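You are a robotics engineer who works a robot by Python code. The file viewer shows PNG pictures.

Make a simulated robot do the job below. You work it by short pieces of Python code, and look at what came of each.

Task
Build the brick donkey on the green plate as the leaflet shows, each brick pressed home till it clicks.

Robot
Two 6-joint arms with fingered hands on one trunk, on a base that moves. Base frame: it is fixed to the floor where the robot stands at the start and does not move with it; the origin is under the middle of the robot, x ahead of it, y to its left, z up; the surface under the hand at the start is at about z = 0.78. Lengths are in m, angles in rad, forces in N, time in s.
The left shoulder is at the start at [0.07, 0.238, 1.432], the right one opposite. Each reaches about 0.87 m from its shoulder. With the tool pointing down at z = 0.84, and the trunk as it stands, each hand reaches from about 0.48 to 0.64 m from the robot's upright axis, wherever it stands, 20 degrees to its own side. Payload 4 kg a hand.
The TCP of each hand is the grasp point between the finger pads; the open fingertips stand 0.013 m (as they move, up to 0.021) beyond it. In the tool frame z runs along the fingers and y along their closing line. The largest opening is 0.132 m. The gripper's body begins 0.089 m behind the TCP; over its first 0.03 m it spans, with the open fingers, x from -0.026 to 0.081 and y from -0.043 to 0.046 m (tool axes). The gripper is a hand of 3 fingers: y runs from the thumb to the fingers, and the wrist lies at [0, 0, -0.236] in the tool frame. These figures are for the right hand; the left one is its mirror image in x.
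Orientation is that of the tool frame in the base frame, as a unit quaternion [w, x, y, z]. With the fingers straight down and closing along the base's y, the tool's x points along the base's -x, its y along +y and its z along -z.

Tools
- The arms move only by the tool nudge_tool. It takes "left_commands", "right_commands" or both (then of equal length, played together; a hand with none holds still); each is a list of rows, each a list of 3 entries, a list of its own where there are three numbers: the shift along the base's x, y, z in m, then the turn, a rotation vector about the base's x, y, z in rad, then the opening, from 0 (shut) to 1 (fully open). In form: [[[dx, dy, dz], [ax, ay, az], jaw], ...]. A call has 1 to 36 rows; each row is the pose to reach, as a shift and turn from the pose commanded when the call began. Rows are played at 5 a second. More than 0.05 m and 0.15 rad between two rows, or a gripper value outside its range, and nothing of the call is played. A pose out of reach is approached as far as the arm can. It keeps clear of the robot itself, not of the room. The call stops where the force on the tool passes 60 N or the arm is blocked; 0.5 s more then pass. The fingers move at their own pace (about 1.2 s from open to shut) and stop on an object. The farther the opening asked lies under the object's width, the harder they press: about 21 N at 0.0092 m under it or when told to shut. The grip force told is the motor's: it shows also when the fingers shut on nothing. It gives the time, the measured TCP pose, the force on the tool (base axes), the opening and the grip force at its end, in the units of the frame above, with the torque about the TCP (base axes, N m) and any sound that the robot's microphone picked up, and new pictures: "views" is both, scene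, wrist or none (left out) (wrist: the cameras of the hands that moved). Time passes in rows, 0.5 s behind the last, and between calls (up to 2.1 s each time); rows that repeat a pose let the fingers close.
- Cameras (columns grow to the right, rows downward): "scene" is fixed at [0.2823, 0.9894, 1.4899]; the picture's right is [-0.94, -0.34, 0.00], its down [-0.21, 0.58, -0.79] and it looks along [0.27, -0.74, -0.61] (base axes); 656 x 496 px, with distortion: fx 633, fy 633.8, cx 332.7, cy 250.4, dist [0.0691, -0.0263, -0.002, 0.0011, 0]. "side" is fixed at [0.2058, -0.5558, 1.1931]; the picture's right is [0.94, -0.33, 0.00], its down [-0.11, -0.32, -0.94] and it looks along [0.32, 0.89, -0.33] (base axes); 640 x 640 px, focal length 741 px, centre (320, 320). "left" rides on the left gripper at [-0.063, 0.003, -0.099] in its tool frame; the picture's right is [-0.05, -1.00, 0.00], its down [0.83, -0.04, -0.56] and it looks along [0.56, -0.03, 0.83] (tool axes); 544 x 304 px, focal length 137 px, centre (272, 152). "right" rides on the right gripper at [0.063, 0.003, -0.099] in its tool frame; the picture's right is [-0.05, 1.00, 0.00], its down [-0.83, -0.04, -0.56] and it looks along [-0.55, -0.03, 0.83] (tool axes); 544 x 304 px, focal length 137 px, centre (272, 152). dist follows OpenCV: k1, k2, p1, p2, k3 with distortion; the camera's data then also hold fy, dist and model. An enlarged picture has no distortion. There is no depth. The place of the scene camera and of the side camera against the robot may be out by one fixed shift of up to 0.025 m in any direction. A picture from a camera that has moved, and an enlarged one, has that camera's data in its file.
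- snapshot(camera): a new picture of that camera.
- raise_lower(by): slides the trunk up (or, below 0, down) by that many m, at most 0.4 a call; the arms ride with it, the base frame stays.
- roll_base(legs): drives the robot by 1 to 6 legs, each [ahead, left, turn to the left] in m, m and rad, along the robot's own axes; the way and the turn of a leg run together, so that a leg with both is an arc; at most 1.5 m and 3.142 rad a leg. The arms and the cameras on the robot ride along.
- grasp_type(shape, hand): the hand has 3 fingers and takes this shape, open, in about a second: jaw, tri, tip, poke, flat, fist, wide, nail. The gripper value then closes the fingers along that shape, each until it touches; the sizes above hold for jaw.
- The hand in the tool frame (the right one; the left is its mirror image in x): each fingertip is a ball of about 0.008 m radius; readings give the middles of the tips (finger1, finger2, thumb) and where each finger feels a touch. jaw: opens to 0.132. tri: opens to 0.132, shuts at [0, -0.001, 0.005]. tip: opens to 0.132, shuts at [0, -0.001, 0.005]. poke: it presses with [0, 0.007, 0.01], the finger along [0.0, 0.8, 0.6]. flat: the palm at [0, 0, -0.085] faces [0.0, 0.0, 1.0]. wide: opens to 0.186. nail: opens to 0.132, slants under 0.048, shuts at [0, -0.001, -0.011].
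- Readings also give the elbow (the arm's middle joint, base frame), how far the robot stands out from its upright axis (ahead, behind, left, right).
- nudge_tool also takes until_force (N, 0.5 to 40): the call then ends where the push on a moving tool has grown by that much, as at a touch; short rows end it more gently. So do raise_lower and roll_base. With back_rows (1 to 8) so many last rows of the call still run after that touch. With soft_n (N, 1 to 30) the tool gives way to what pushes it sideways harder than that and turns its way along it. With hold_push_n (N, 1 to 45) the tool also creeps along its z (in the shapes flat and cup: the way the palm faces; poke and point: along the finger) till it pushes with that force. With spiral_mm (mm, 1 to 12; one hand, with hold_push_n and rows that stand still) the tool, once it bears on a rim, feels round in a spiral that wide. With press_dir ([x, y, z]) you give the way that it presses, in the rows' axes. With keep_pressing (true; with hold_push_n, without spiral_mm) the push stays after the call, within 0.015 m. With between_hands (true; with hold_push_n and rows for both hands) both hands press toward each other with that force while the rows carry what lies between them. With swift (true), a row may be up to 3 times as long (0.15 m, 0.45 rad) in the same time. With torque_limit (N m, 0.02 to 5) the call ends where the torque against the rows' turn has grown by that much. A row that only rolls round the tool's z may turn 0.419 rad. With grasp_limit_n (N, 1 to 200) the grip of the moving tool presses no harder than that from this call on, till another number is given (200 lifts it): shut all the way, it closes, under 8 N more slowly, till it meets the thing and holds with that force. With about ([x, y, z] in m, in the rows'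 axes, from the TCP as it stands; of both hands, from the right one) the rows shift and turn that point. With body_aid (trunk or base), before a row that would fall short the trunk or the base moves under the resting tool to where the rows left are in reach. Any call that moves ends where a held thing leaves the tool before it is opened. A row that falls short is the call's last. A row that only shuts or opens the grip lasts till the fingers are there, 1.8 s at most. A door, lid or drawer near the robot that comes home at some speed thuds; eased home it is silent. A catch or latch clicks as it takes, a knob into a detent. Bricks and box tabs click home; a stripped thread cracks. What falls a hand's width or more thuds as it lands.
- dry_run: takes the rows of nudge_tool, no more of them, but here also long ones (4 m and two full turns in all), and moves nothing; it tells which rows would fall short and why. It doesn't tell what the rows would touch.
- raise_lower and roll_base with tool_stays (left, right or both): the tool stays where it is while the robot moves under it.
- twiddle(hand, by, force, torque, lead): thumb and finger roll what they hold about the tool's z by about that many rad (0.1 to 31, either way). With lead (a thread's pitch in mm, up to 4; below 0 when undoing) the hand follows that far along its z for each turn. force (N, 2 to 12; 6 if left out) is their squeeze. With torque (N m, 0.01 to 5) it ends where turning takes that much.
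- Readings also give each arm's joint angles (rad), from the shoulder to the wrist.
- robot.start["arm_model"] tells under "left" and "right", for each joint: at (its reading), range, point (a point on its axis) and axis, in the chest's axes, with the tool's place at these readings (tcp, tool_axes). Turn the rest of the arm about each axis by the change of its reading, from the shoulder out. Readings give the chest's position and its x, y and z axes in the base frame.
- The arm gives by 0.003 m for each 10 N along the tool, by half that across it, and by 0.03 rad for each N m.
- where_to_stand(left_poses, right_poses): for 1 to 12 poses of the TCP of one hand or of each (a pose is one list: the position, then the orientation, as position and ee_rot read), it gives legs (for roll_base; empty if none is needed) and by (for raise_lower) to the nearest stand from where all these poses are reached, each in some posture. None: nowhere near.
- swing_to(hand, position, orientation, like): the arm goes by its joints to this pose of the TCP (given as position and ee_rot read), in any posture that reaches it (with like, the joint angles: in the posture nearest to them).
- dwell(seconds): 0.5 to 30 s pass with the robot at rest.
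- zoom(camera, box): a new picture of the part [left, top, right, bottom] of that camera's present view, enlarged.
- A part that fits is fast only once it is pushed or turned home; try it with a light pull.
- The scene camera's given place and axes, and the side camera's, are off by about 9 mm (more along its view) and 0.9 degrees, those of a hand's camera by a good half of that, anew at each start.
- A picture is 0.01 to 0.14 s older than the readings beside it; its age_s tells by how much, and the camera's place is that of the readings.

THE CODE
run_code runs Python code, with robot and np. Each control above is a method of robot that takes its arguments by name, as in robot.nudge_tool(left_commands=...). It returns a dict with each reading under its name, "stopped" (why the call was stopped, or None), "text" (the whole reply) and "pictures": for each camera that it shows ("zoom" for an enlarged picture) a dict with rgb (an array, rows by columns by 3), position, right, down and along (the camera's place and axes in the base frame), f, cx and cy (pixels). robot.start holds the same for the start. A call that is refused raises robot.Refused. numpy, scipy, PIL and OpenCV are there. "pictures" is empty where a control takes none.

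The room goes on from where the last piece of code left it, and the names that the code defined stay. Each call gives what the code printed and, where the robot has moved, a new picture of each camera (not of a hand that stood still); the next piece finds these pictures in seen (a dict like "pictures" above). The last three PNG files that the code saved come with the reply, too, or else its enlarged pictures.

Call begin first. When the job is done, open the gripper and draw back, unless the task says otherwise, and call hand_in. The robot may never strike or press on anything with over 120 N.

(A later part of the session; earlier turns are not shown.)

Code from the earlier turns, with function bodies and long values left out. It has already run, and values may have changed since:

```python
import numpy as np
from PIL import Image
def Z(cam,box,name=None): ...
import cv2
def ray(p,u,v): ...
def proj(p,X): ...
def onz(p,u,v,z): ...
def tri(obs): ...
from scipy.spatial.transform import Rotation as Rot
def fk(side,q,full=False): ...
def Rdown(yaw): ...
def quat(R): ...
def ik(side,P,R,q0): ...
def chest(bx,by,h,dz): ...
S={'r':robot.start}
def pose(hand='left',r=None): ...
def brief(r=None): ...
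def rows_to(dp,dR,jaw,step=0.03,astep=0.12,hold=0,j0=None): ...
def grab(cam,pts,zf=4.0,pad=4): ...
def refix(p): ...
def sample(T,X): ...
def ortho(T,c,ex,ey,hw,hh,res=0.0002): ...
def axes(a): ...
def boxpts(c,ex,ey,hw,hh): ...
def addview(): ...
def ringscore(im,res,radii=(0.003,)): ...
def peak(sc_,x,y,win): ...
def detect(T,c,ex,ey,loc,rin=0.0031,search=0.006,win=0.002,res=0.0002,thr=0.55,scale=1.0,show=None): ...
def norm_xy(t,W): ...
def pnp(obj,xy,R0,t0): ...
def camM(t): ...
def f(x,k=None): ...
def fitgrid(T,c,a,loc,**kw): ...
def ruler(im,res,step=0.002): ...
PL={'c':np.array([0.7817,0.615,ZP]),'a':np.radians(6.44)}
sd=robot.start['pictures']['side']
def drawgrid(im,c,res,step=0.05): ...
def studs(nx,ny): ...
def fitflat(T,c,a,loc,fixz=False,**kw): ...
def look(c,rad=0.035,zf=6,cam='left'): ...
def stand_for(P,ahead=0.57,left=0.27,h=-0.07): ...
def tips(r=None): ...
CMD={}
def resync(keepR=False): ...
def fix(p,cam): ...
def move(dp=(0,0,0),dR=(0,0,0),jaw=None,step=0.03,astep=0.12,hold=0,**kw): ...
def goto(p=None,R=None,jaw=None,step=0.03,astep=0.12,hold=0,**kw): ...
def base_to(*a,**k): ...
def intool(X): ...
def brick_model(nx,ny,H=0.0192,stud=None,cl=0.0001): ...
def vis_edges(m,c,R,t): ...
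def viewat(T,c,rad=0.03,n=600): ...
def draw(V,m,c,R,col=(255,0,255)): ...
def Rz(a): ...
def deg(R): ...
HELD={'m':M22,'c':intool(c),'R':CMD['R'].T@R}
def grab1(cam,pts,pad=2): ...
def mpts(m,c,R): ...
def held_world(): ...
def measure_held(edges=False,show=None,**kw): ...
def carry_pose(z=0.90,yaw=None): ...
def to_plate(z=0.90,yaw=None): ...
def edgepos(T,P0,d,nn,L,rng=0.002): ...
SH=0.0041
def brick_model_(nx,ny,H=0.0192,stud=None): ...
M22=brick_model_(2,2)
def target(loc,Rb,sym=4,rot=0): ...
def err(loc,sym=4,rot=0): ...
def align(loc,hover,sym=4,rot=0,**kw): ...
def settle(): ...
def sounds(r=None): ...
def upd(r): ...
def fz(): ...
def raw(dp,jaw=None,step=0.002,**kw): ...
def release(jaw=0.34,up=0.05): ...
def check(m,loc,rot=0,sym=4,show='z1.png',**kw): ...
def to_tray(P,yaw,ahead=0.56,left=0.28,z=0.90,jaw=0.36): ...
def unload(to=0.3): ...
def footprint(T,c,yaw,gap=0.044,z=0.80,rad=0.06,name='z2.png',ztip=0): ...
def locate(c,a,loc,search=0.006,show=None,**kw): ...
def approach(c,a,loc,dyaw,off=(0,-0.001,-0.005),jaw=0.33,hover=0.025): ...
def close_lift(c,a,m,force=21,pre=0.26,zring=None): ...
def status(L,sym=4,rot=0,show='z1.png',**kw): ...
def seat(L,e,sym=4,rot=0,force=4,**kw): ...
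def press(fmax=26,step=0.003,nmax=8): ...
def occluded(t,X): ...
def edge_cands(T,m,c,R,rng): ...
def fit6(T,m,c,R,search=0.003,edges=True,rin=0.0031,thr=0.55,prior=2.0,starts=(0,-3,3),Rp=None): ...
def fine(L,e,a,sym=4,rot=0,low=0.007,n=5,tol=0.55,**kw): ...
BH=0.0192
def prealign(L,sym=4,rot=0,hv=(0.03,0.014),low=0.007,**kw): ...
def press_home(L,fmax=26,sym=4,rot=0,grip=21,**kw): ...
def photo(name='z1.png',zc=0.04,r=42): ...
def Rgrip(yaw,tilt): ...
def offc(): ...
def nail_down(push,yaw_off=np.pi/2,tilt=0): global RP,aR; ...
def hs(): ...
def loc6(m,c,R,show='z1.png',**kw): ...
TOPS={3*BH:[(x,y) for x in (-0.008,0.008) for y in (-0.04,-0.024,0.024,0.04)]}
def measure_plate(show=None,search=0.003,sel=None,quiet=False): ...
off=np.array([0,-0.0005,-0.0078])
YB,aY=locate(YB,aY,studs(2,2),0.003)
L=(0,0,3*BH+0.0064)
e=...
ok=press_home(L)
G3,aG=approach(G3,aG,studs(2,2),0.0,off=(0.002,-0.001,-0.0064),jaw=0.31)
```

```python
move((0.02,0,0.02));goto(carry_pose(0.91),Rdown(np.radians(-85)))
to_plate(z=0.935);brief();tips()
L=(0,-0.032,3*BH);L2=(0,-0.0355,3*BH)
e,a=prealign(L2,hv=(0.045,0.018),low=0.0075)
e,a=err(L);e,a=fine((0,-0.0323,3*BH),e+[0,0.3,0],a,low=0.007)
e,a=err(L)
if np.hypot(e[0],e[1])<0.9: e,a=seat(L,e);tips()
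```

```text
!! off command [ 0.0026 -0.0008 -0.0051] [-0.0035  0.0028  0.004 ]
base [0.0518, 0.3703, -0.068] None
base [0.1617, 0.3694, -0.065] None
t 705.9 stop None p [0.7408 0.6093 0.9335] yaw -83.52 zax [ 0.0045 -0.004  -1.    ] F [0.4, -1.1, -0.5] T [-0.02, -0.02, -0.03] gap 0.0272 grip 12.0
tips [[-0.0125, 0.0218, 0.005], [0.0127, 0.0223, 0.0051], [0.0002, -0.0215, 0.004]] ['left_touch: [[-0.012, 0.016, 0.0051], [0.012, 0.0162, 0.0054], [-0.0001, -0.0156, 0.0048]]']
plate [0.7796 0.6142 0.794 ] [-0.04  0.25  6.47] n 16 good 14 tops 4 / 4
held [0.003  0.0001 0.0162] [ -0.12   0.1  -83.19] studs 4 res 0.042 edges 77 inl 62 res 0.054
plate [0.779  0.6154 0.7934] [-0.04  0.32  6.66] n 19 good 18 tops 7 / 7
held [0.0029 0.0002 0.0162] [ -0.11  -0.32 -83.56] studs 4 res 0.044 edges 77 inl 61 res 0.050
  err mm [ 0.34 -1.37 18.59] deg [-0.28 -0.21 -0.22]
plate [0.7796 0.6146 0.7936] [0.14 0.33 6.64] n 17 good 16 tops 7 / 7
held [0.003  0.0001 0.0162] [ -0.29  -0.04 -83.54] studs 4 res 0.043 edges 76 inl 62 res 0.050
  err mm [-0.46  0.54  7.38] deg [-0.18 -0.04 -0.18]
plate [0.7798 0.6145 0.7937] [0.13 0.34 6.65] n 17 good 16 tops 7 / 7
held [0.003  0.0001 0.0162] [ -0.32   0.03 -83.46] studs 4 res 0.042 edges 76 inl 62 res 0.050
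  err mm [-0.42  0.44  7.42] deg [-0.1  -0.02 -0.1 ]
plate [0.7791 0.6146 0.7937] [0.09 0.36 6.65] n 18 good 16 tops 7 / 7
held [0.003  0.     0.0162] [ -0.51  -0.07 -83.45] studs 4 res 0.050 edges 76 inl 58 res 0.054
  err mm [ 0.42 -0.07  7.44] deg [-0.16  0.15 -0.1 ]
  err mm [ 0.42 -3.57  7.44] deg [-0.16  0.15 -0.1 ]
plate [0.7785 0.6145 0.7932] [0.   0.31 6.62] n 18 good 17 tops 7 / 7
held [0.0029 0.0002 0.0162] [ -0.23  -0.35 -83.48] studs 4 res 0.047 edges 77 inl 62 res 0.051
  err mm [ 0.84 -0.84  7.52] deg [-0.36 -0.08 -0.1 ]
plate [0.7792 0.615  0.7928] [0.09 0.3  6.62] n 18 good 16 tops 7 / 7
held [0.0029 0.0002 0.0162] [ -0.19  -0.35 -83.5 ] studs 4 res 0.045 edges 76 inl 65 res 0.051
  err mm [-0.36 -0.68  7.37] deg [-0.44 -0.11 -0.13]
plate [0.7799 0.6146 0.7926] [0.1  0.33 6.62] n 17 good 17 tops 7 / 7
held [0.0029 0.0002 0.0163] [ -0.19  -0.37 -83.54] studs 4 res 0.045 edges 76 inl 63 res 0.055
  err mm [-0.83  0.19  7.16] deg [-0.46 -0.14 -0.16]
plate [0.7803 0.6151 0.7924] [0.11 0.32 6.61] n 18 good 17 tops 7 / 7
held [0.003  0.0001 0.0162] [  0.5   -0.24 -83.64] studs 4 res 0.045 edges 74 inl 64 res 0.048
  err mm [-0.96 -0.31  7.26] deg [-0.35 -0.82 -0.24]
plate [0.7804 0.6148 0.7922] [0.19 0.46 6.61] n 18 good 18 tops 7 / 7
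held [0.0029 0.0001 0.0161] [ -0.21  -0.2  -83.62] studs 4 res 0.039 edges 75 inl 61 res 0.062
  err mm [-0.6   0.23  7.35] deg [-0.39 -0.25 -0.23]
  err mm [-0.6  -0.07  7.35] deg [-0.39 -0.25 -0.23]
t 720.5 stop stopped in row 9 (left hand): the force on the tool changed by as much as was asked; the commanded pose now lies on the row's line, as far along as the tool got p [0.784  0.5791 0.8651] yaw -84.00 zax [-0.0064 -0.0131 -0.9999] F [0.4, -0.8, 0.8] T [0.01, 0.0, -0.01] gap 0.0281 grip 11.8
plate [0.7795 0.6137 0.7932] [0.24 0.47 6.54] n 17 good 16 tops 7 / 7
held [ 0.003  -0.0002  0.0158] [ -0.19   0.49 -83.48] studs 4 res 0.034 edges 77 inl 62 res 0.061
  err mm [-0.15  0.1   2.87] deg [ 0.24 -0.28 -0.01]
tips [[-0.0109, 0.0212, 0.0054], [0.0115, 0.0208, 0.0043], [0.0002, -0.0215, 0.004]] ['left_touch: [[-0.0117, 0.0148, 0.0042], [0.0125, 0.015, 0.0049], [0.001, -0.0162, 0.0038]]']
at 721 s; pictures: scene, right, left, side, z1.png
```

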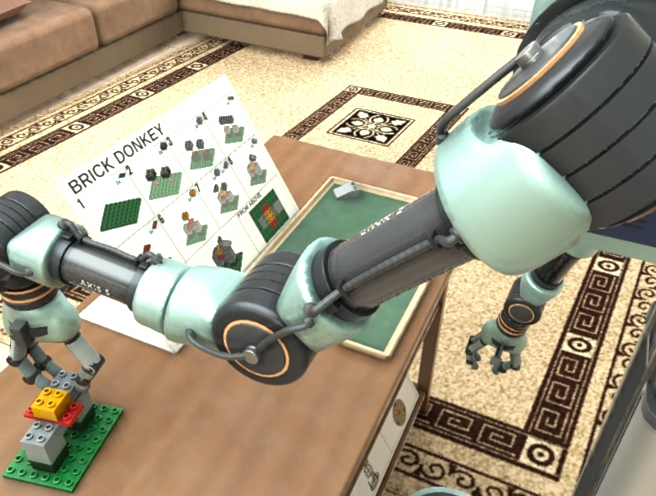

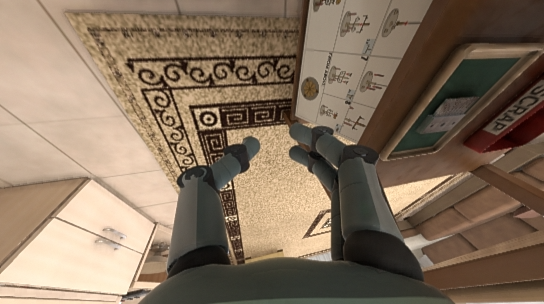

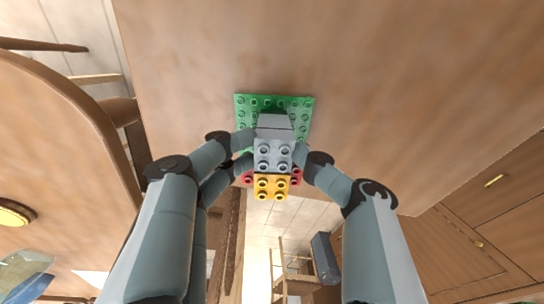

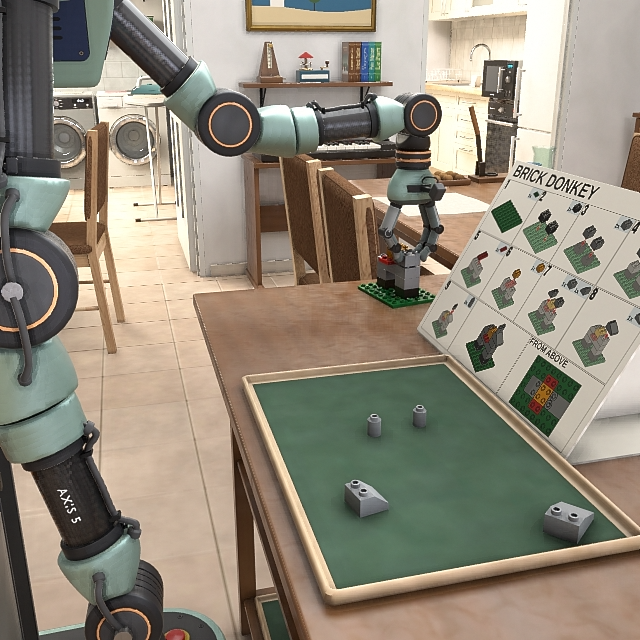

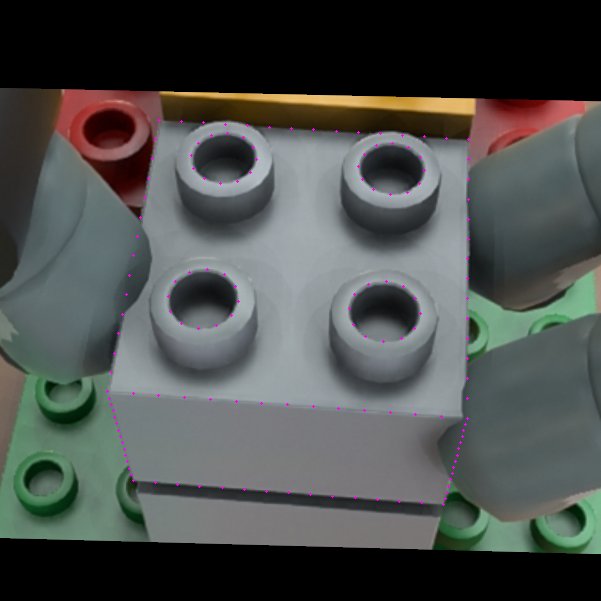

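```python
ok=press_home(L,fmax=22);tips()
if ok:
    release();TOPS[3*BH]=[(x,y) for x in (-0.008,0.008) for y in (0.024,0.04)];TOPS[4*BH]=[(x,y) for x in (-0.008,0.008) for y in (-0.024,-0.04)]
    measure_plate();check(M22,L,show='z3.png')
    # slope 2x2: two studs; local +y points to the toe
    S2=np.array([0.4533,0.0057,0.8115]);aS=np.radians(4.3-90)
    to_tray(S2,aS,0.52,0.27,z=0.935)
    goto(S2+[0.008,0,0.04],Rdown(aS));settle()
    S2,aS=locate(S2,aS,studs(2,1),0.007,show='z2.png',fixz=True)
```

```text
[-1.12  0.26  6.92]
  press F [-2.05 -0.26 10.38] z 0.8658
>>> 725.0 heard: click
  press F [-3.85 -0.16 11.46] z 0.8625
clicked True
plate [0.7801 0.6141 0.7943] [0.21 0.6  6.57] n 18 good 16 tops 7 / 7
held [ 0.0033 -0.0005  0.0148] [ -0.77   0.64 -83.36] studs 4 res 0.042 edges 71 inl 61 res 0.063
  err mm [-0.14  0.33 -0.47] deg [0.43 0.17 0.08]
tips [[-0.012, 0.0208, 0.0035], [0.0126, 0.0209, 0.0038], [-0.0002, -0.0226, 0.0043]] ['left_touch: [[-0.0125, 0.0152, 0.0044], [0.012, 0.0147, 0.0034], [0.0004, -0.0165, 0.0034]]']
unloaded [ 0.19 -0.55  0.24]
t 730.5 stop None p [0.7828 0.5802 0.8616] yaw -83.84 zax [-0.0079 -0.0118 -0.9999] F [0.2, 0.0, -0.6] T [0.0, -0.01, 0.02] gap 0.045 grip 0.0
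plate [0.7798 0.6138 0.7938] [-0.02  0.25  6.29] n 31 good 26 tops 14 / 14
placed err [ 0.06 -0.12  0.12] [-0.18 -0.15 -0.11] studs 4 res 0.036 edges 76 inl 69 res 0.050
base [0.0005, 0.371, -0.062] None
base [-0.0853, -0.2274, -0.051] None
loc [0.4489 0.0106 0.8115] -83.2 2 0.086 in tool [ 0.0058 -0.012   0.04  ]
at 744 s; pictures: scene, right, left, side, z1.png, z3.png, z2.png
```

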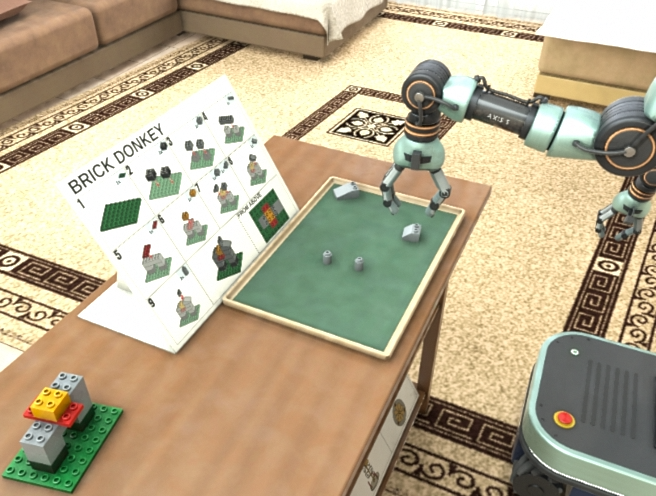

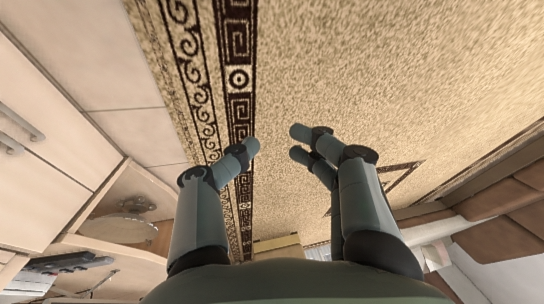

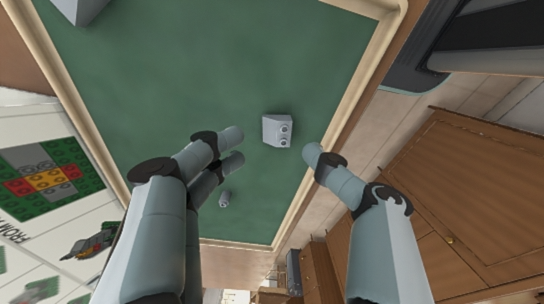

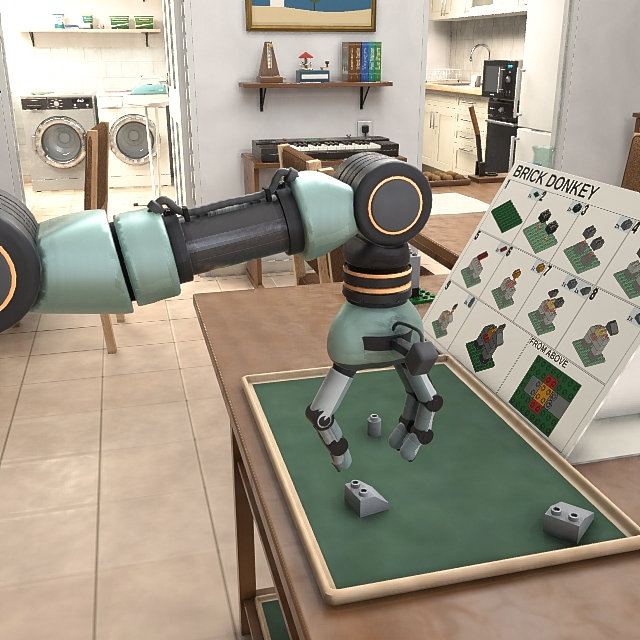

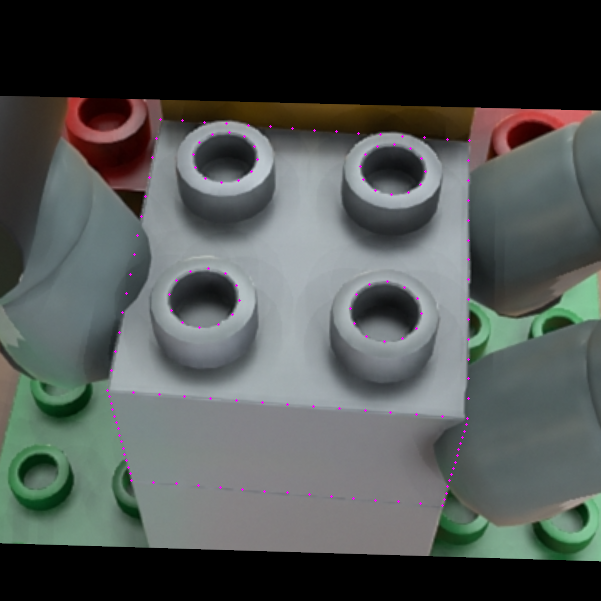

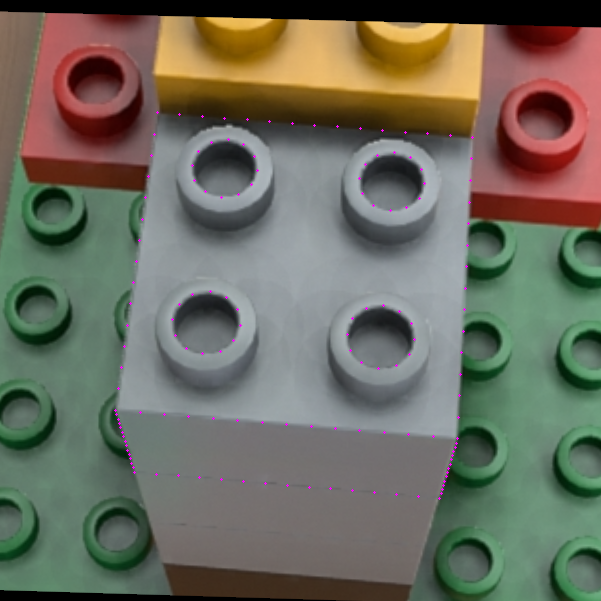

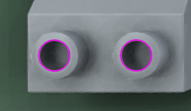

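```python
move(jaw=0.6);goto(S2+[0.008,-0.035,0.022],Rdown(aS));settle();resync()
S2,aS=locate(S2,aS,studs(2,1),0.007)
ex_,ey_=axes(aS);b0=S2-[0,0,0.0233]
T=grab1('left',boxpts(b0+0.008*ey_,ex_,ey_,0.02,0.02)+boxpts(S2+0.008*ey_,ex_,ey_,0.02,0.02))
side=ex_*np.sign((T[0]['position']-S2)@ex_)
im=ortho(T,b0+side*0.01575+0.008*ey_+[0,0,0.01],ey_,[0,0,1.],0.024,0.016,0.00008);h,w=im.shape[:2]
for k in range(-24,25,2):
    x=int(w/2+k/0.08);cv2.line(im,(x,0),(x,8 if k%8 else h),(255,255,0),1)
for k in range(-4,26,2):
    y=int(h/2-(k-10)/0.08);cv2.line(im,(0,y),(8 if k%10 else w,y),(255,255,0),1)
Image.fromarray(im).save('z1.png')
```

```text
loc [0.4525 0.0069 0.8113] -83.2 2 0.000 in tool [ 0.0336 -0.0034  0.0199]
at 747 s; pictures: scene, left, side, z1.png
```

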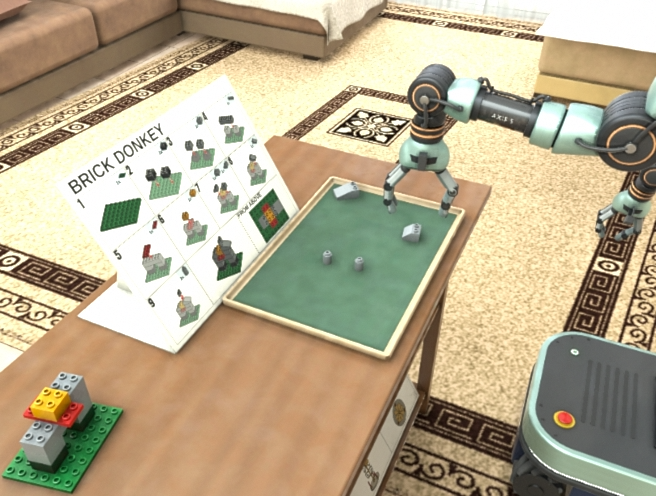

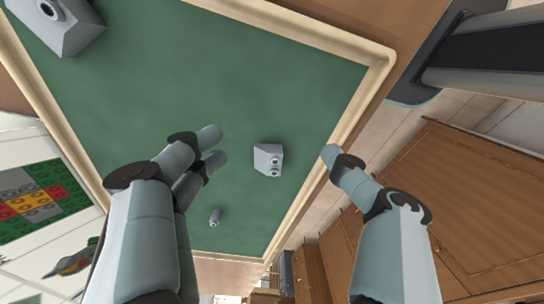

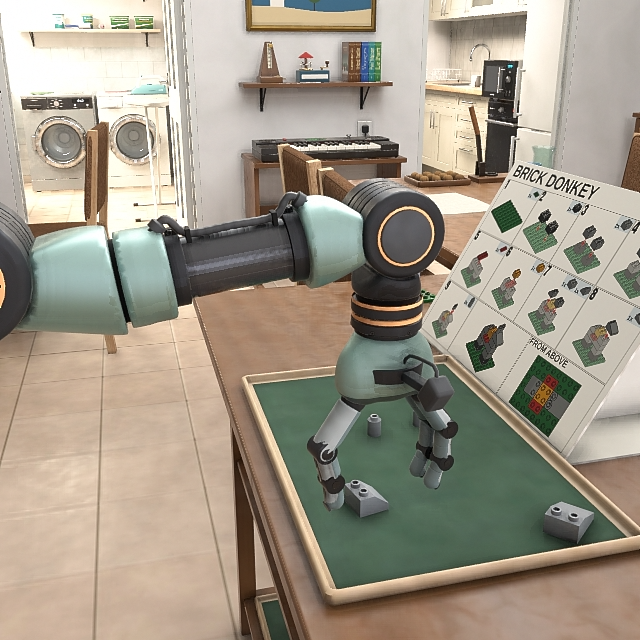

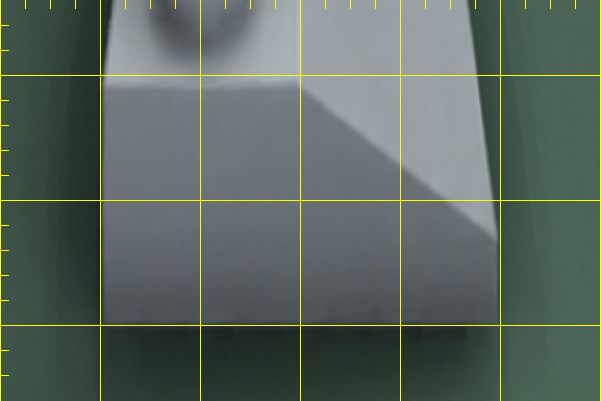

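```python
def slope_model(ny,lip=0.007,H=0.0192,cl=0.00025):
    """origin: middle of the rear 2x2 cells, at the bottom; +y toward the toe"""
    w=0.016-cl;y0=-0.016+cl;y1=(ny-1)*0.016-cl
    prof=[(y0,0),(y1,0),(y1,lip),(0,H),(y0,H)]
    N=[]
    for i in range(5):
        (a,b),(c_,d)=prof[i],prof[(i+1)%5];n=np.array([0,d-b,-(c_-a)]);N.append(tuple(n/np.linalg.norm(n)))
    E=[]
    for i in range(5):
        (a,b),(c_,d)=prof[i],prof[(i+1)%5]
        for s_ in (-1,1): E.append((np.array([s_*w,a,b]),np.array([s_*w,c_,d]),[N[i],(s_,0,0)]))
        E.append((np.array([-w,a,b]),np.array([w,a,b]),[N[i],N[i-1]]))
    return dict(st=np.array([[-0.008,-0.008,H+SH],[0.008,-0.008,H+SH]]),E=E,H=H)
MS2=slope_model(2)
c,R=loc6(MS2,b0+0.008*ey_,Rz(aS),prior=20)
def slope_grasp(c,R,tilt,ymid,zmid,flip=False):
    a=np.arctan2(R[1,0],R[0,0]);ex_,ey_=axes(a)
    Rt=Rot.from_rotvec(-ex_*np.radians(tilt)).as_matrix()@Rdown(a+(np.pi/2 if flip else -np.pi/2))
    ball=c+ey_*ymid+[0,0,zmid]
    return ball-Rt@np.array([0,-0.0003,0.0047-0.0035]),Rt
P,Rt=slope_grasp(c,R,14,-0.0012,0.0136);print(P,Rt[:,2])
move((0,0,0.03),jaw=0.33)
base_to(*stand_for(c,0.535,0.26))
goto(P+[0,0,0.04],Rdown(aS-np.pi/2));goto(P+[0,0,0.03],Rt);brief();print(S['r']['left_joint angles'])
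settle();resync();c,R=loc6(MS2,c,R,search=0.007,prior=20,show='z2.png')
```

```text
loc6 [0.4605 0.0075 0.7884] [ -0.19   0.1  -83.22] in tool [0.0332 0.0046 0.0427] studs 2 res 0.023 edges 99 inl 97 res 0.060
[0.4596 0.0071 0.8032] [-0.2402 -0.0286 -0.9703]
base [-0.0908, -0.218, -0.049] None
t 754.4 stop None p [0.4579 0.0075 0.8339] yaw -173.08 zax [-0.2349 -0.0301 -0.9715] F [-0.9, 0.4, 0.0] T [0.0, -0.03, -0.02] gap 0.044 grip 0.0
[0.656, 0.037, 0.0, 0.859, 0.063, -1.763, -1.417]
loc6 [0.4607 0.0082 0.7898] [ -0.06   0.09 -83.14] in tool [ 0.012  -0.001   0.0422] studs 2 res 0.070 edges 104 inl 90 res 0.043
at 755 s; pictures: scene, right, left, side, z1.png, z2.png
```

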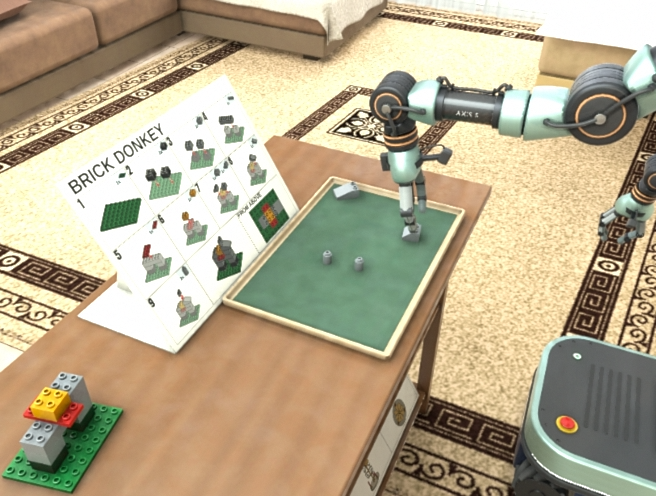

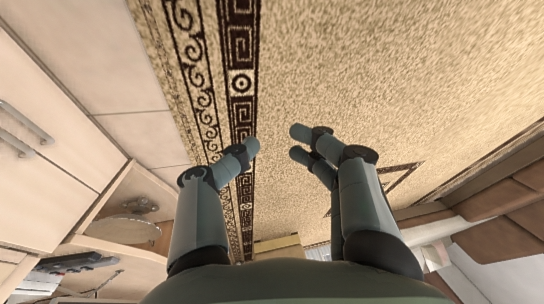

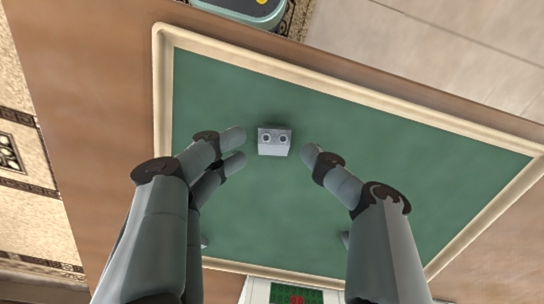

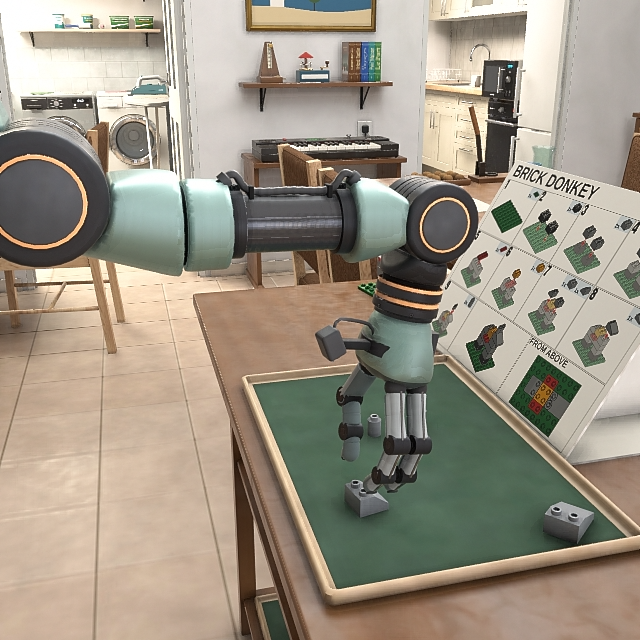

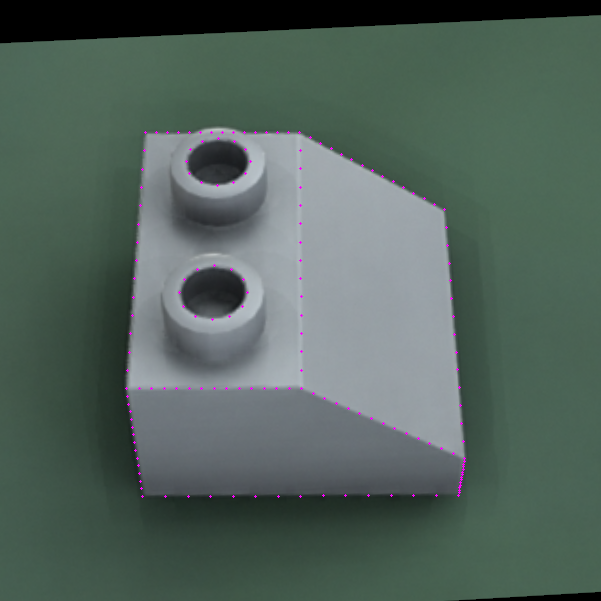

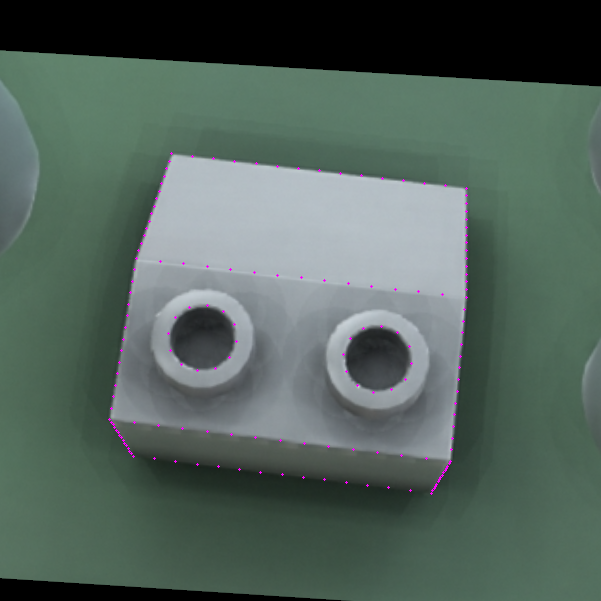

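```python
P,Rt=slope_grasp(c,R,14,-0.0014,0.0136)
goto(P+[0,0,0.010],Rt,step=0.006);c,R=loc6(MS2,c,R,prior=20)
P,Rt=slope_grasp(c,R,14,-0.0014,0.0136)
r=goto(P-[0,0,0.001],Rt,step=0.0015,until_force=2.0);brief();tips();c,R=loc6(MS2,c,R,prior=20)
def ballpos(c,R):
    for q in S['r']['left_fingertips']: print('   tip in part frame',(R.T@(CMD['p']+CMD['R']@(np.array(q)-[0,0,0.0035])-c)*1000).round(1))
ballpos(c,R)
```

```text
loc6 [0.4598 0.0085 0.7897] [ -0.06   0.   -83.25] in tool [ 0.0063 -0.0007  0.0241] studs 2 res 0.091 edges 104 inl 91 res 0.006
t 759.5 stop stopped in row 8 (left hand): the force on the tool changed by as much as was asked; the commanded pose now lies on the row's line, as far along as the tool got p [0.4613 0.0095 0.803 ] yaw -173.62 zax [-0.2393 -0.0232 -0.9707] F [-1.2, 0.8, 1.0] T [-0.02, 0.01, 0.02] gap 0.0441 grip 0.2
tips [[-0.0117, 0.0304, 0.0051], [0.0122, 0.0299, 0.0051], [0.0008, -0.0313, 0.0047]] []
loc6 [0.4619 0.0081 0.7884] [ -0.06  -0.03 -82.83] in tool [0.0041 0.0008 0.0144] studs 2 res 0.090 edges 104 inl 91 res 0.008
   tip in part frame [ 29.5 -12.4  16.2]
   tip in part frame [29.2 10.8 10.5]
   tip in part frame [-32.1   0.2  13.6]
at 760 s; pictures: scene, left, side, z1.png
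```

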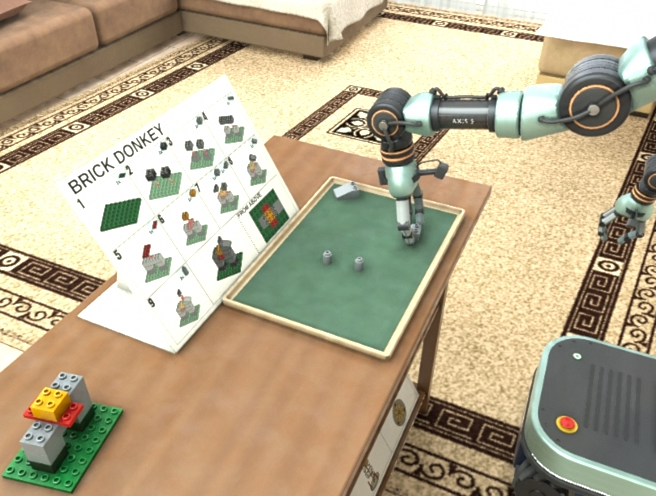

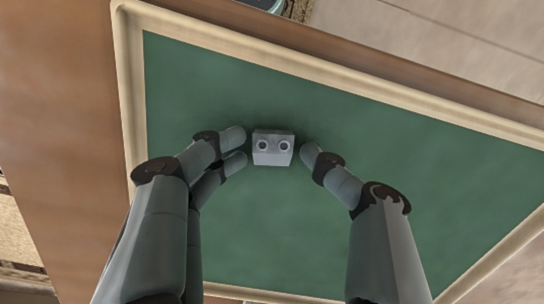

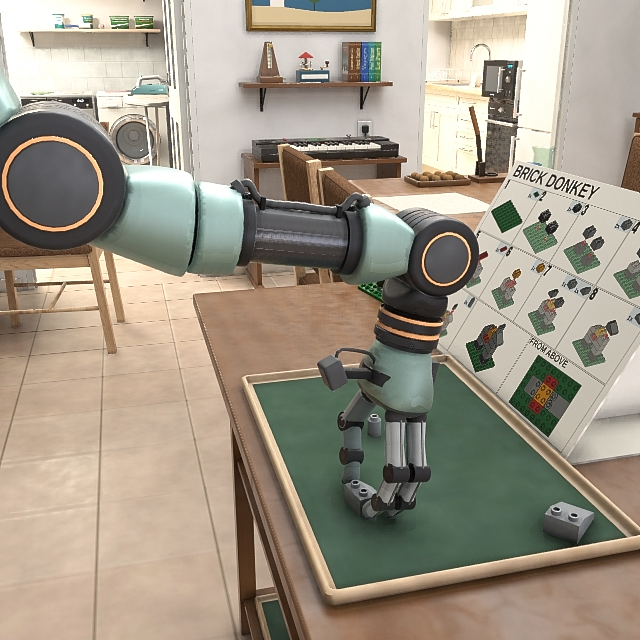

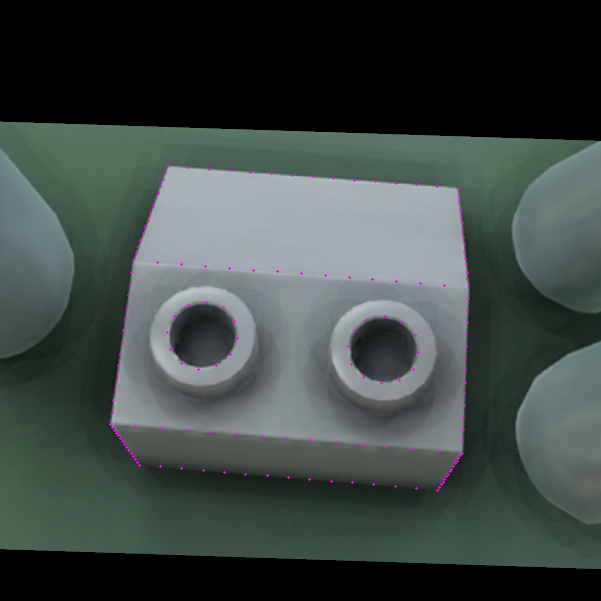

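```python
move(-R[:,1]*0.0011-R[:,0]*(-0.0008));c,R=loc6(MS2,c,R,prior=20);ballpos(c,R)
move(jaw=0.26);move(jaw=0.0,hold=2,grasp_limit_n=11);brief();tips()
HELD.update(m=MS2,c=intool(c),R=CMD['R'].T@R);measure_held(edges=True)
move((0,0,0.006),step=0.002);settle();tips();measure_held(edges=True)
move((0.03,0,0),step=0.03);move((-0.03,0.0,0),step=0.03);upd(robot.dwell(seconds=2));tips();c,R=measure_held(edges=True,show='z1.png');ballpos(c,R)
```

```text
loc6 [0.4621 0.0085 0.7882] [ -0.09  -0.12 -82.8 ] in tool [ 0.0054 -0.0004  0.0142] studs 2 res 0.082 edges 104 inl 90 res 0.011
   tip in part frame [ 30.7 -13.8  16.3]
   tip in part frame [30.4  9.4 10.6]
   tip in part frame [-30.9  -1.1  13.8]
t 764.0 stop None p [0.4584 0.0076 0.8019] yaw -173.62 zax [-0.2393 -0.0232 -0.9707] F [0.7, -0.4, 0.0] T [0.0, 0.0, 0.02] gap 0.0281 grip 10.4
tips [[-0.0115, 0.0207, 0.0057], [0.0116, 0.0215, 0.0043], [0.0001, -0.0226, 0.0044]] ['left_touch: [[-0.0107, 0.0153, 0.0058], [0.0121, 0.0145, 0.0047], [-0.0007, -0.0162, 0.0036]]']
held [ 0.0068 -0.0004  0.0138] [ -0.35   0.29 -83.56] studs 2 res 0.079 edges 92 inl 75 res 0.039
tips [[-0.0115, 0.0207, 0.0057], [0.0116, 0.0215, 0.0043], [0.0001, -0.0226, 0.0044]] ['left_touch: [[-0.0109, 0.0148, 0.0046], [0.0121, 0.0151, 0.005], [-0.0001, -0.0154, 0.004]]']
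held [ 0.0067 -0.0004  0.0137] [ -0.59   0.16 -83.5 ] studs 2 res 0.058 edges 92 inl 73 res 0.050
tips [[-0.0115, 0.0207, 0.0057], [0.0116, 0.0215, 0.0043], [0.0001, -0.0226, 0.0044]] ['left_touch: [[-0.0105, 0.0153, 0.0042], [0.0121, 0.0147, 0.0038], [0.0006, -0.0162, 0.0046]]']
held [ 0.0068 -0.0004  0.0137] [ -0.65   0.22 -83.52] studs 2 res 0.050 edges 91 inl 74 res 0.047
   tip in part frame [ 21.1 -15.   15.5]
   tip in part frame [21.8  7.8 11.5]
   tip in part frame [-22.3  -3.6  13.9]
at 770 s; pictures: scene, left, side, z1.png
```

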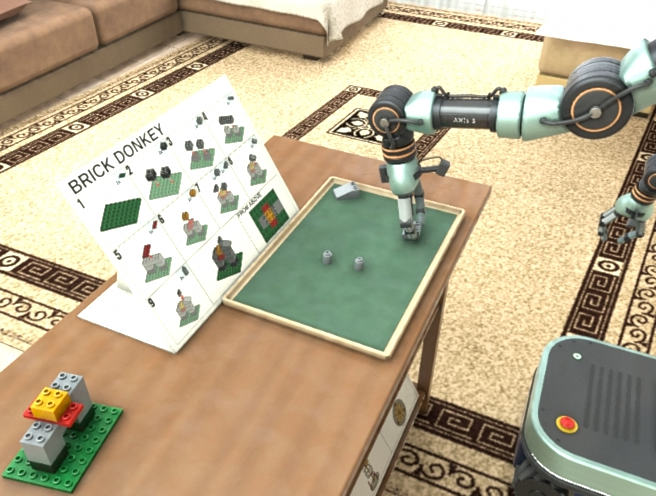

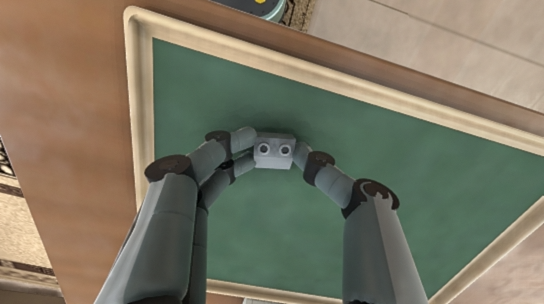

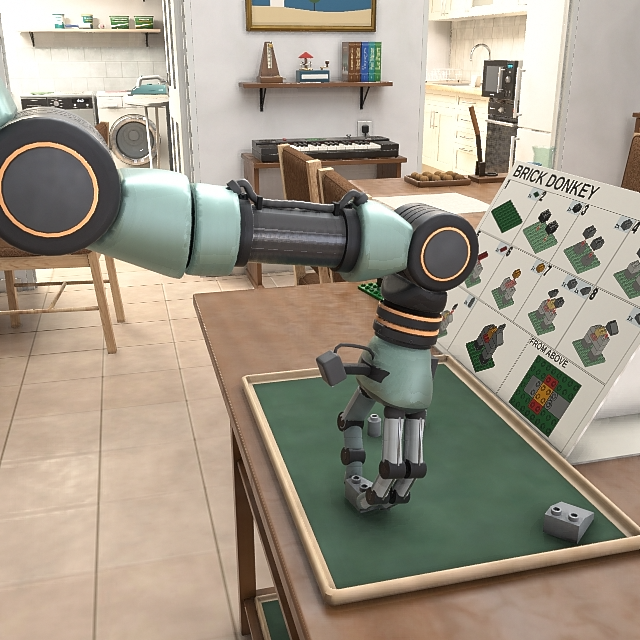

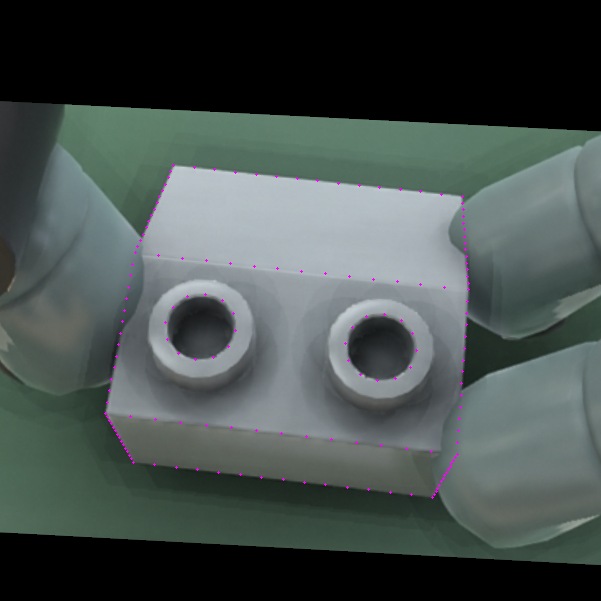

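```python
move((0,0,-0.009),step=0.001,until_force=2.0);brief();c,R=measure_held(edges=True)
move(jaw=0.31,hold=1);move((0,0,0.003));c,R=loc6(MS2,c,Rz(np.arctan2(R[1,0],R[0,0])),prior=20)
for i in range(3):
    P,Rt=slope_grasp(c,R,16,-0.0002,0.0140)
    goto(P,Rt,step=0.0015,until_force=2.5);c,R=loc6(MS2,c,R,prior=20);ballpos(c,R);tips()
    P,Rt=slope_grasp(c,R,16,-0.0002,0.0140);print(P-CMD['p'])
    if np.linalg.norm(P-CMD['p'])<0.0007: break
move(jaw=0.26);c,R=loc6(MS2,c,R,prior=20);ballpos(c,R)
move(jaw=0.0,hold=2,grasp_limit_n=9);brief();tips()
HELD.update(m=MS2,c=intool(c),R=CMD['R'].T@R);c,R=measure_held(edges=True,show='z1.png');ballpos(c,R)
```

```text
t 772.8 stop stopped in row 9 (left hand): the force on the tool changed by as much as was asked; the commanded pose now lies on the row's line, as far along as the tool got p [0.4588 0.0069 0.803 ] yaw -173.40 zax [-0.243  -0.0259 -0.9697] F [0.5, 0.5, -0.3] T [0.02, 0.02, -0.01] gap 0.0286 grip 10.6
held [ 0.0069 -0.0004  0.0137] [ -0.02   0.06 -83.47] studs 2 res 0.090 edges 92 inl 74 res 0.027
loc6 [0.461  0.0081 0.7876] [  0.04  -0.02 -83.46] in tool [ 0.0065 -0.0006  0.017 ] studs 2 res 0.062 edges 104 inl 91 res 0.007
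loc6 [0.4617 0.0079 0.7876] [ -0.09   0.03 -83.67] in tool [0.0046 0.     0.0144] studs 2 res 0.092 edges 104 inl 90 res 0.008
   tip in part frame [ 28.3 -12.1  17.7]
   tip in part frame [28.2 10.6 10.5]
   tip in part frame [-29.   -0.9  14.8]
tips [[-0.0119, 0.0283, 0.0043], [0.0119, 0.0283, 0.005], [-0.0002, -0.029, 0.0039]] []
[ 0.0006 -0.0002  0.    ]
loc6 [0.4617 0.0076 0.7876] [ -0.1    0.01 -84.1 ] in tool [0.0046 0.0002 0.0145] studs 2 res 0.091 edges 103 inl 89 res 0.007
   tip in part frame [ 25.7 -11.4  16.6]
   tip in part frame [24.7 11.2 10.9]
   tip in part frame [-26.7  -0.6  14.5]
t 780.0 stop None p [0.4602 0.0081 0.8026] yaw -173.40 zax [-0.2738 -0.0316 -0.9613] F [-0.4, -0.2, -0.5] T [0.02, 0.05, -0.01] gap 0.029 grip 8.7
tips [[-0.0122, 0.022, 0.0054], [0.0116, 0.0218, 0.0047], [0.0001, -0.0229, 0.0038]] ['left_touch: [[-0.011, 0.0163, 0.005], [0.0115, 0.0157, 0.0056], [-0.0001, -0.0156, 0.0048]]']
held [0.0047 0.0001 0.0137] [ -0.03   0.3  -84.75] studs 2 res 0.081 edges 91 inl 69 res 0.047
   tip in part frame [ 22.1 -12.5  16.1]
   tip in part frame [21.4 10.6 10.2]
   tip in part frame [-23.   -1.3  14. ]
at 780 s; pictures: scene, left, side, z1.png
```

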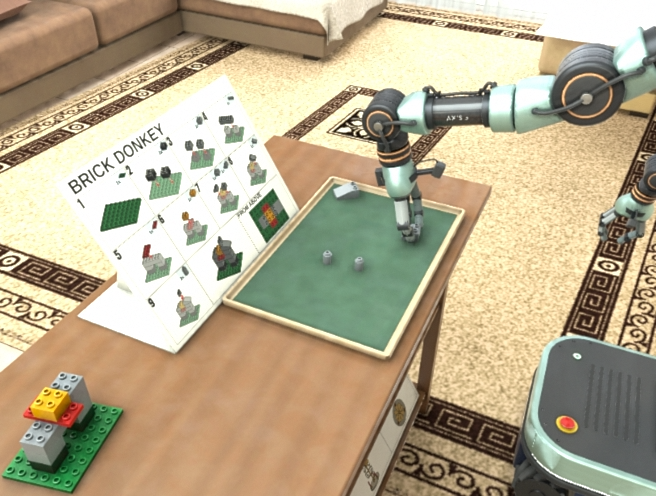

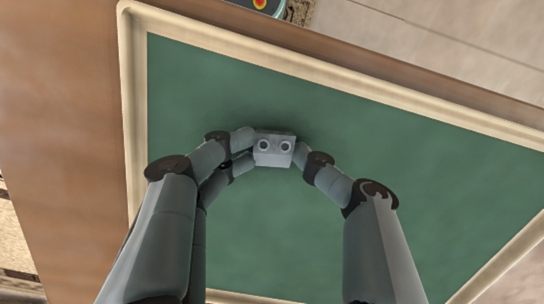

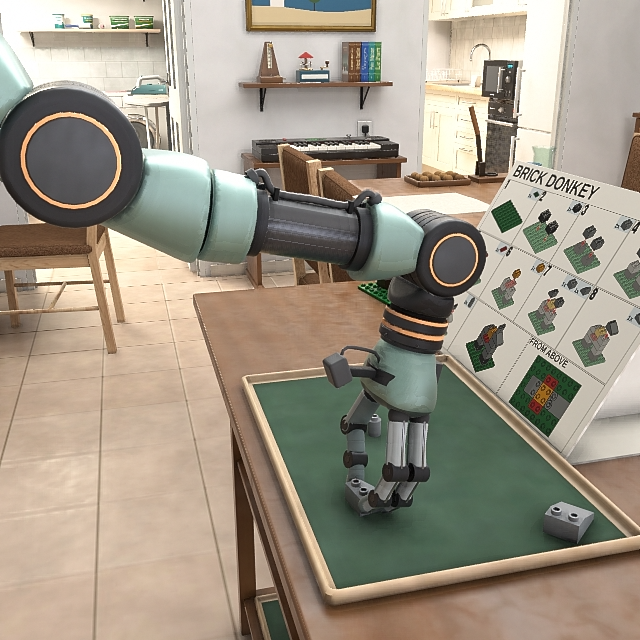

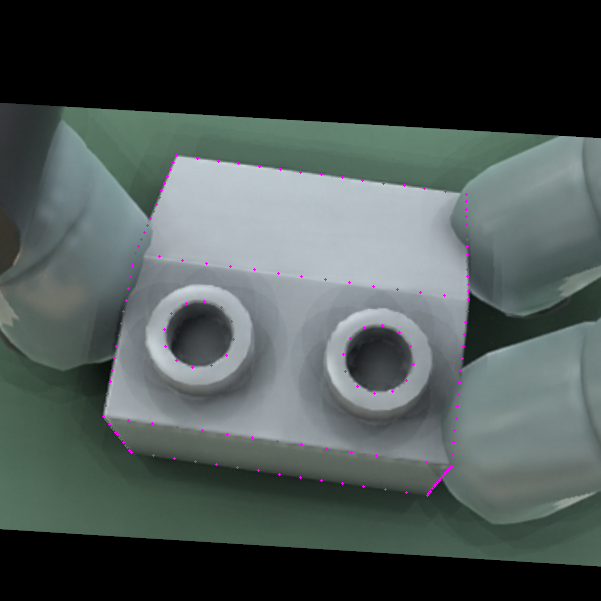

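```python
move((0,0,0.006),step=0.002);settle();tips();measure_held(edges=True);h0=HELD['c'].copy()
move((0.03,0,0),step=0.03);move((-0.03,0.0,0),(0,0,0.3),step=0.03);upd(robot.dwell(seconds=3));tips();c,R=measure_held(edges=True,show='z1.png');ballpos(c,R)
assert np.linalg.norm(HELD['c']-h0)<0.0007
move((0.02,0,0.05));goto(carry_pose(0.90),Rdown(np.radians(-150)));measure_held(edges=True)
to_plate(z=0.935);brief();tips();measure_held(edges=True)
L=(0,0.032,3*BH);L2=(0,0.037,3*BH)
align(L2,0.05,1,0);settle();brief();print(S['r']['left_joint angles']);resync();measure_plate(search=0.006);measure_held(edges=True,show='z1.png');err(L2,1)
```

```text
tips [[-0.0122, 0.022, 0.0054], [0.0116, 0.0218, 0.0047], [0.0001, -0.0229, 0.0038]] ['left_touch: [[-0.0103, 0.0161, 0.0048], [0.0121, 0.0163, 0.0046], [-0.0002, -0.0162, 0.0038]]']
held [ 0.0044 -0.      0.014 ] [ -1.14   0.87 -84.97] studs 2 res 0.118 edges 91 inl 72 res 0.055
!! off command [-0.0069  0.0006  0.0039] [ 0.0032 -0.0259 -0.0012]
!! off command [ 0.0069  0.0008 -0.0038] [-0.0083  0.0263 -0.0023]
tips [[-0.0121, 0.0211, 0.0041], [0.0118, 0.0219, 0.0041], [0.0, -0.0231, 0.0032]] ['left_touch: [[-0.0113, 0.0149, 0.0049], [0.0125, 0.0164, 0.0037], [-0.0001, -0.0159, 0.004]]']
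held [ 0.0051 -0.0001  0.0139] [  1.26  -0.29 -66.78] studs 2 res 0.050 edges 85 inl 72 res 0.034
   tip in part frame [ 21.4 -12.3  17.7]
   tip in part frame [22.1 10.5 10.5]
   tip in part frame [-22.8  -0.7  15.3]
Traceback (most recent call last):
  File "code89", line 4, in <module>
    assert np.linalg.norm(HELD['c']-h0)<0.0007
           ^^^^^^^^^^^^^^^^^^^^^^^^^^^^^^^^^^^
AssertionError
at 787 s; pictures: scene, left, side, z1.png
```

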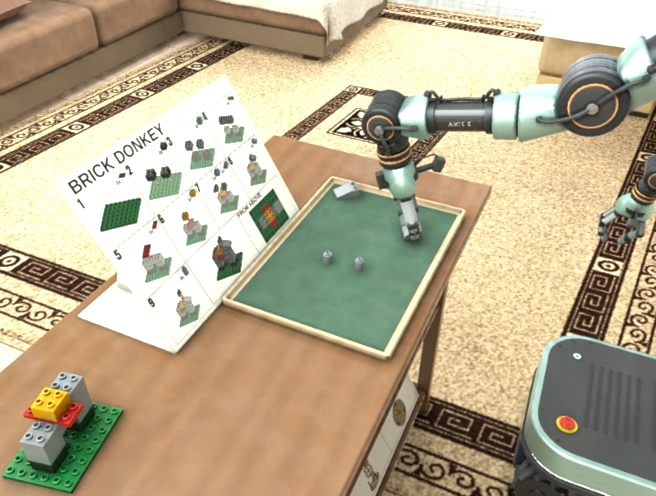

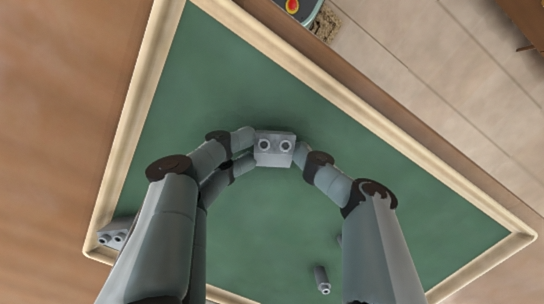

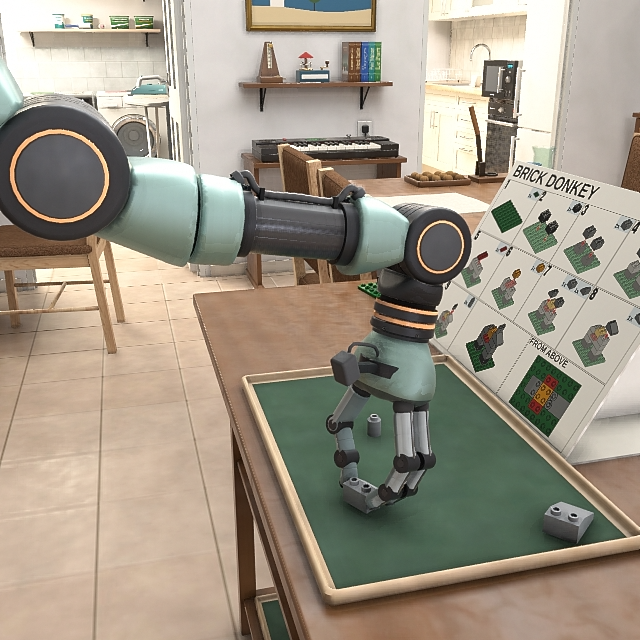

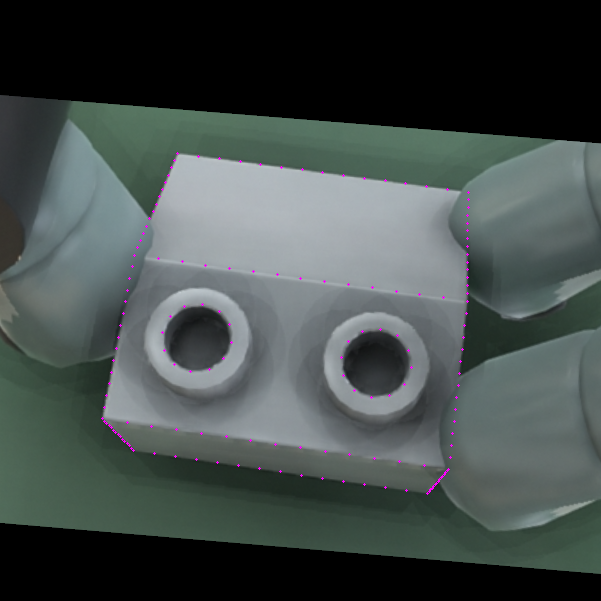

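```python
move((0.0,0,0.05));goto(carry_pose(0.90),Rdown(np.radians(-150)));settle();measure_held(edges=True)
to_plate(z=0.935);brief();tips();measure_held(edges=True)
L=(0,0.032,3*BH);L2=(0,0.037,3*BH)
align(L2,0.05,1,0);settle();brief();print(S['r']['left_joint angles']);resync();measure_plate(search=0.006);measure_held(edges=True,show='z1.png');err(L2,1)
```

```text
held [ 0.0052 -0.0001  0.014 ] [ 17.29  -0.41 -60.44] studs 2 res 0.060 edges 85 inl 72 res 0.046
base [0.0586, 0.3791, -0.076] None
base [0.1626, 0.3721, -0.075] None
t 799.7 stop None p [0.7435 0.6055 0.9338] yaw -85.06 zax [ 0.0016 -0.0042 -1.    ] F [0.0, -0.6, -0.7] T [-0.01, -0.02, 0.01] gap 0.0274 grip 9.1
tips [[-0.0121, 0.0211, 0.0041], [0.0118, 0.0219, 0.0041], [0.0, -0.0231, 0.0032]] ['left_touch: [[-0.0106, 0.0148, 0.0048], [0.0123, 0.016, 0.0041], [-0.0003, -0.016, 0.0034]]']
held [ 0.0052 -0.      0.0141] [17.28 -0.47  4.24] studs 2 res 0.045 edges 85 inl 72 res 0.053
t 802.0 stop None p [0.7725 0.6524 0.9141] yaw -82.94 zax [ 0.02   -0.3081 -0.9511] F [-0.6, -0.4, 0.2] T [-0.01, 0.02, 0.02] gap 0.0274 grip 8.8
[0.599, 0.342, 0.0, 1.161, 0.606, -1.766, 0.126]
plate [0.7796 0.615  0.7935] [-0.04  0.26  6.1 ] n 22 good 18 tops 11 / 14
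held [ 0.0053 -0.0002  0.0144] [-0.23  0.93  6.39] studs 2 res 0.025 edges 70 inl 59 res 0.033
  err mm [-3.74  1.41 51.31] deg [-0.19  0.67  0.29]
at 802 s; pictures: scene, right, left, side, z1.png
```

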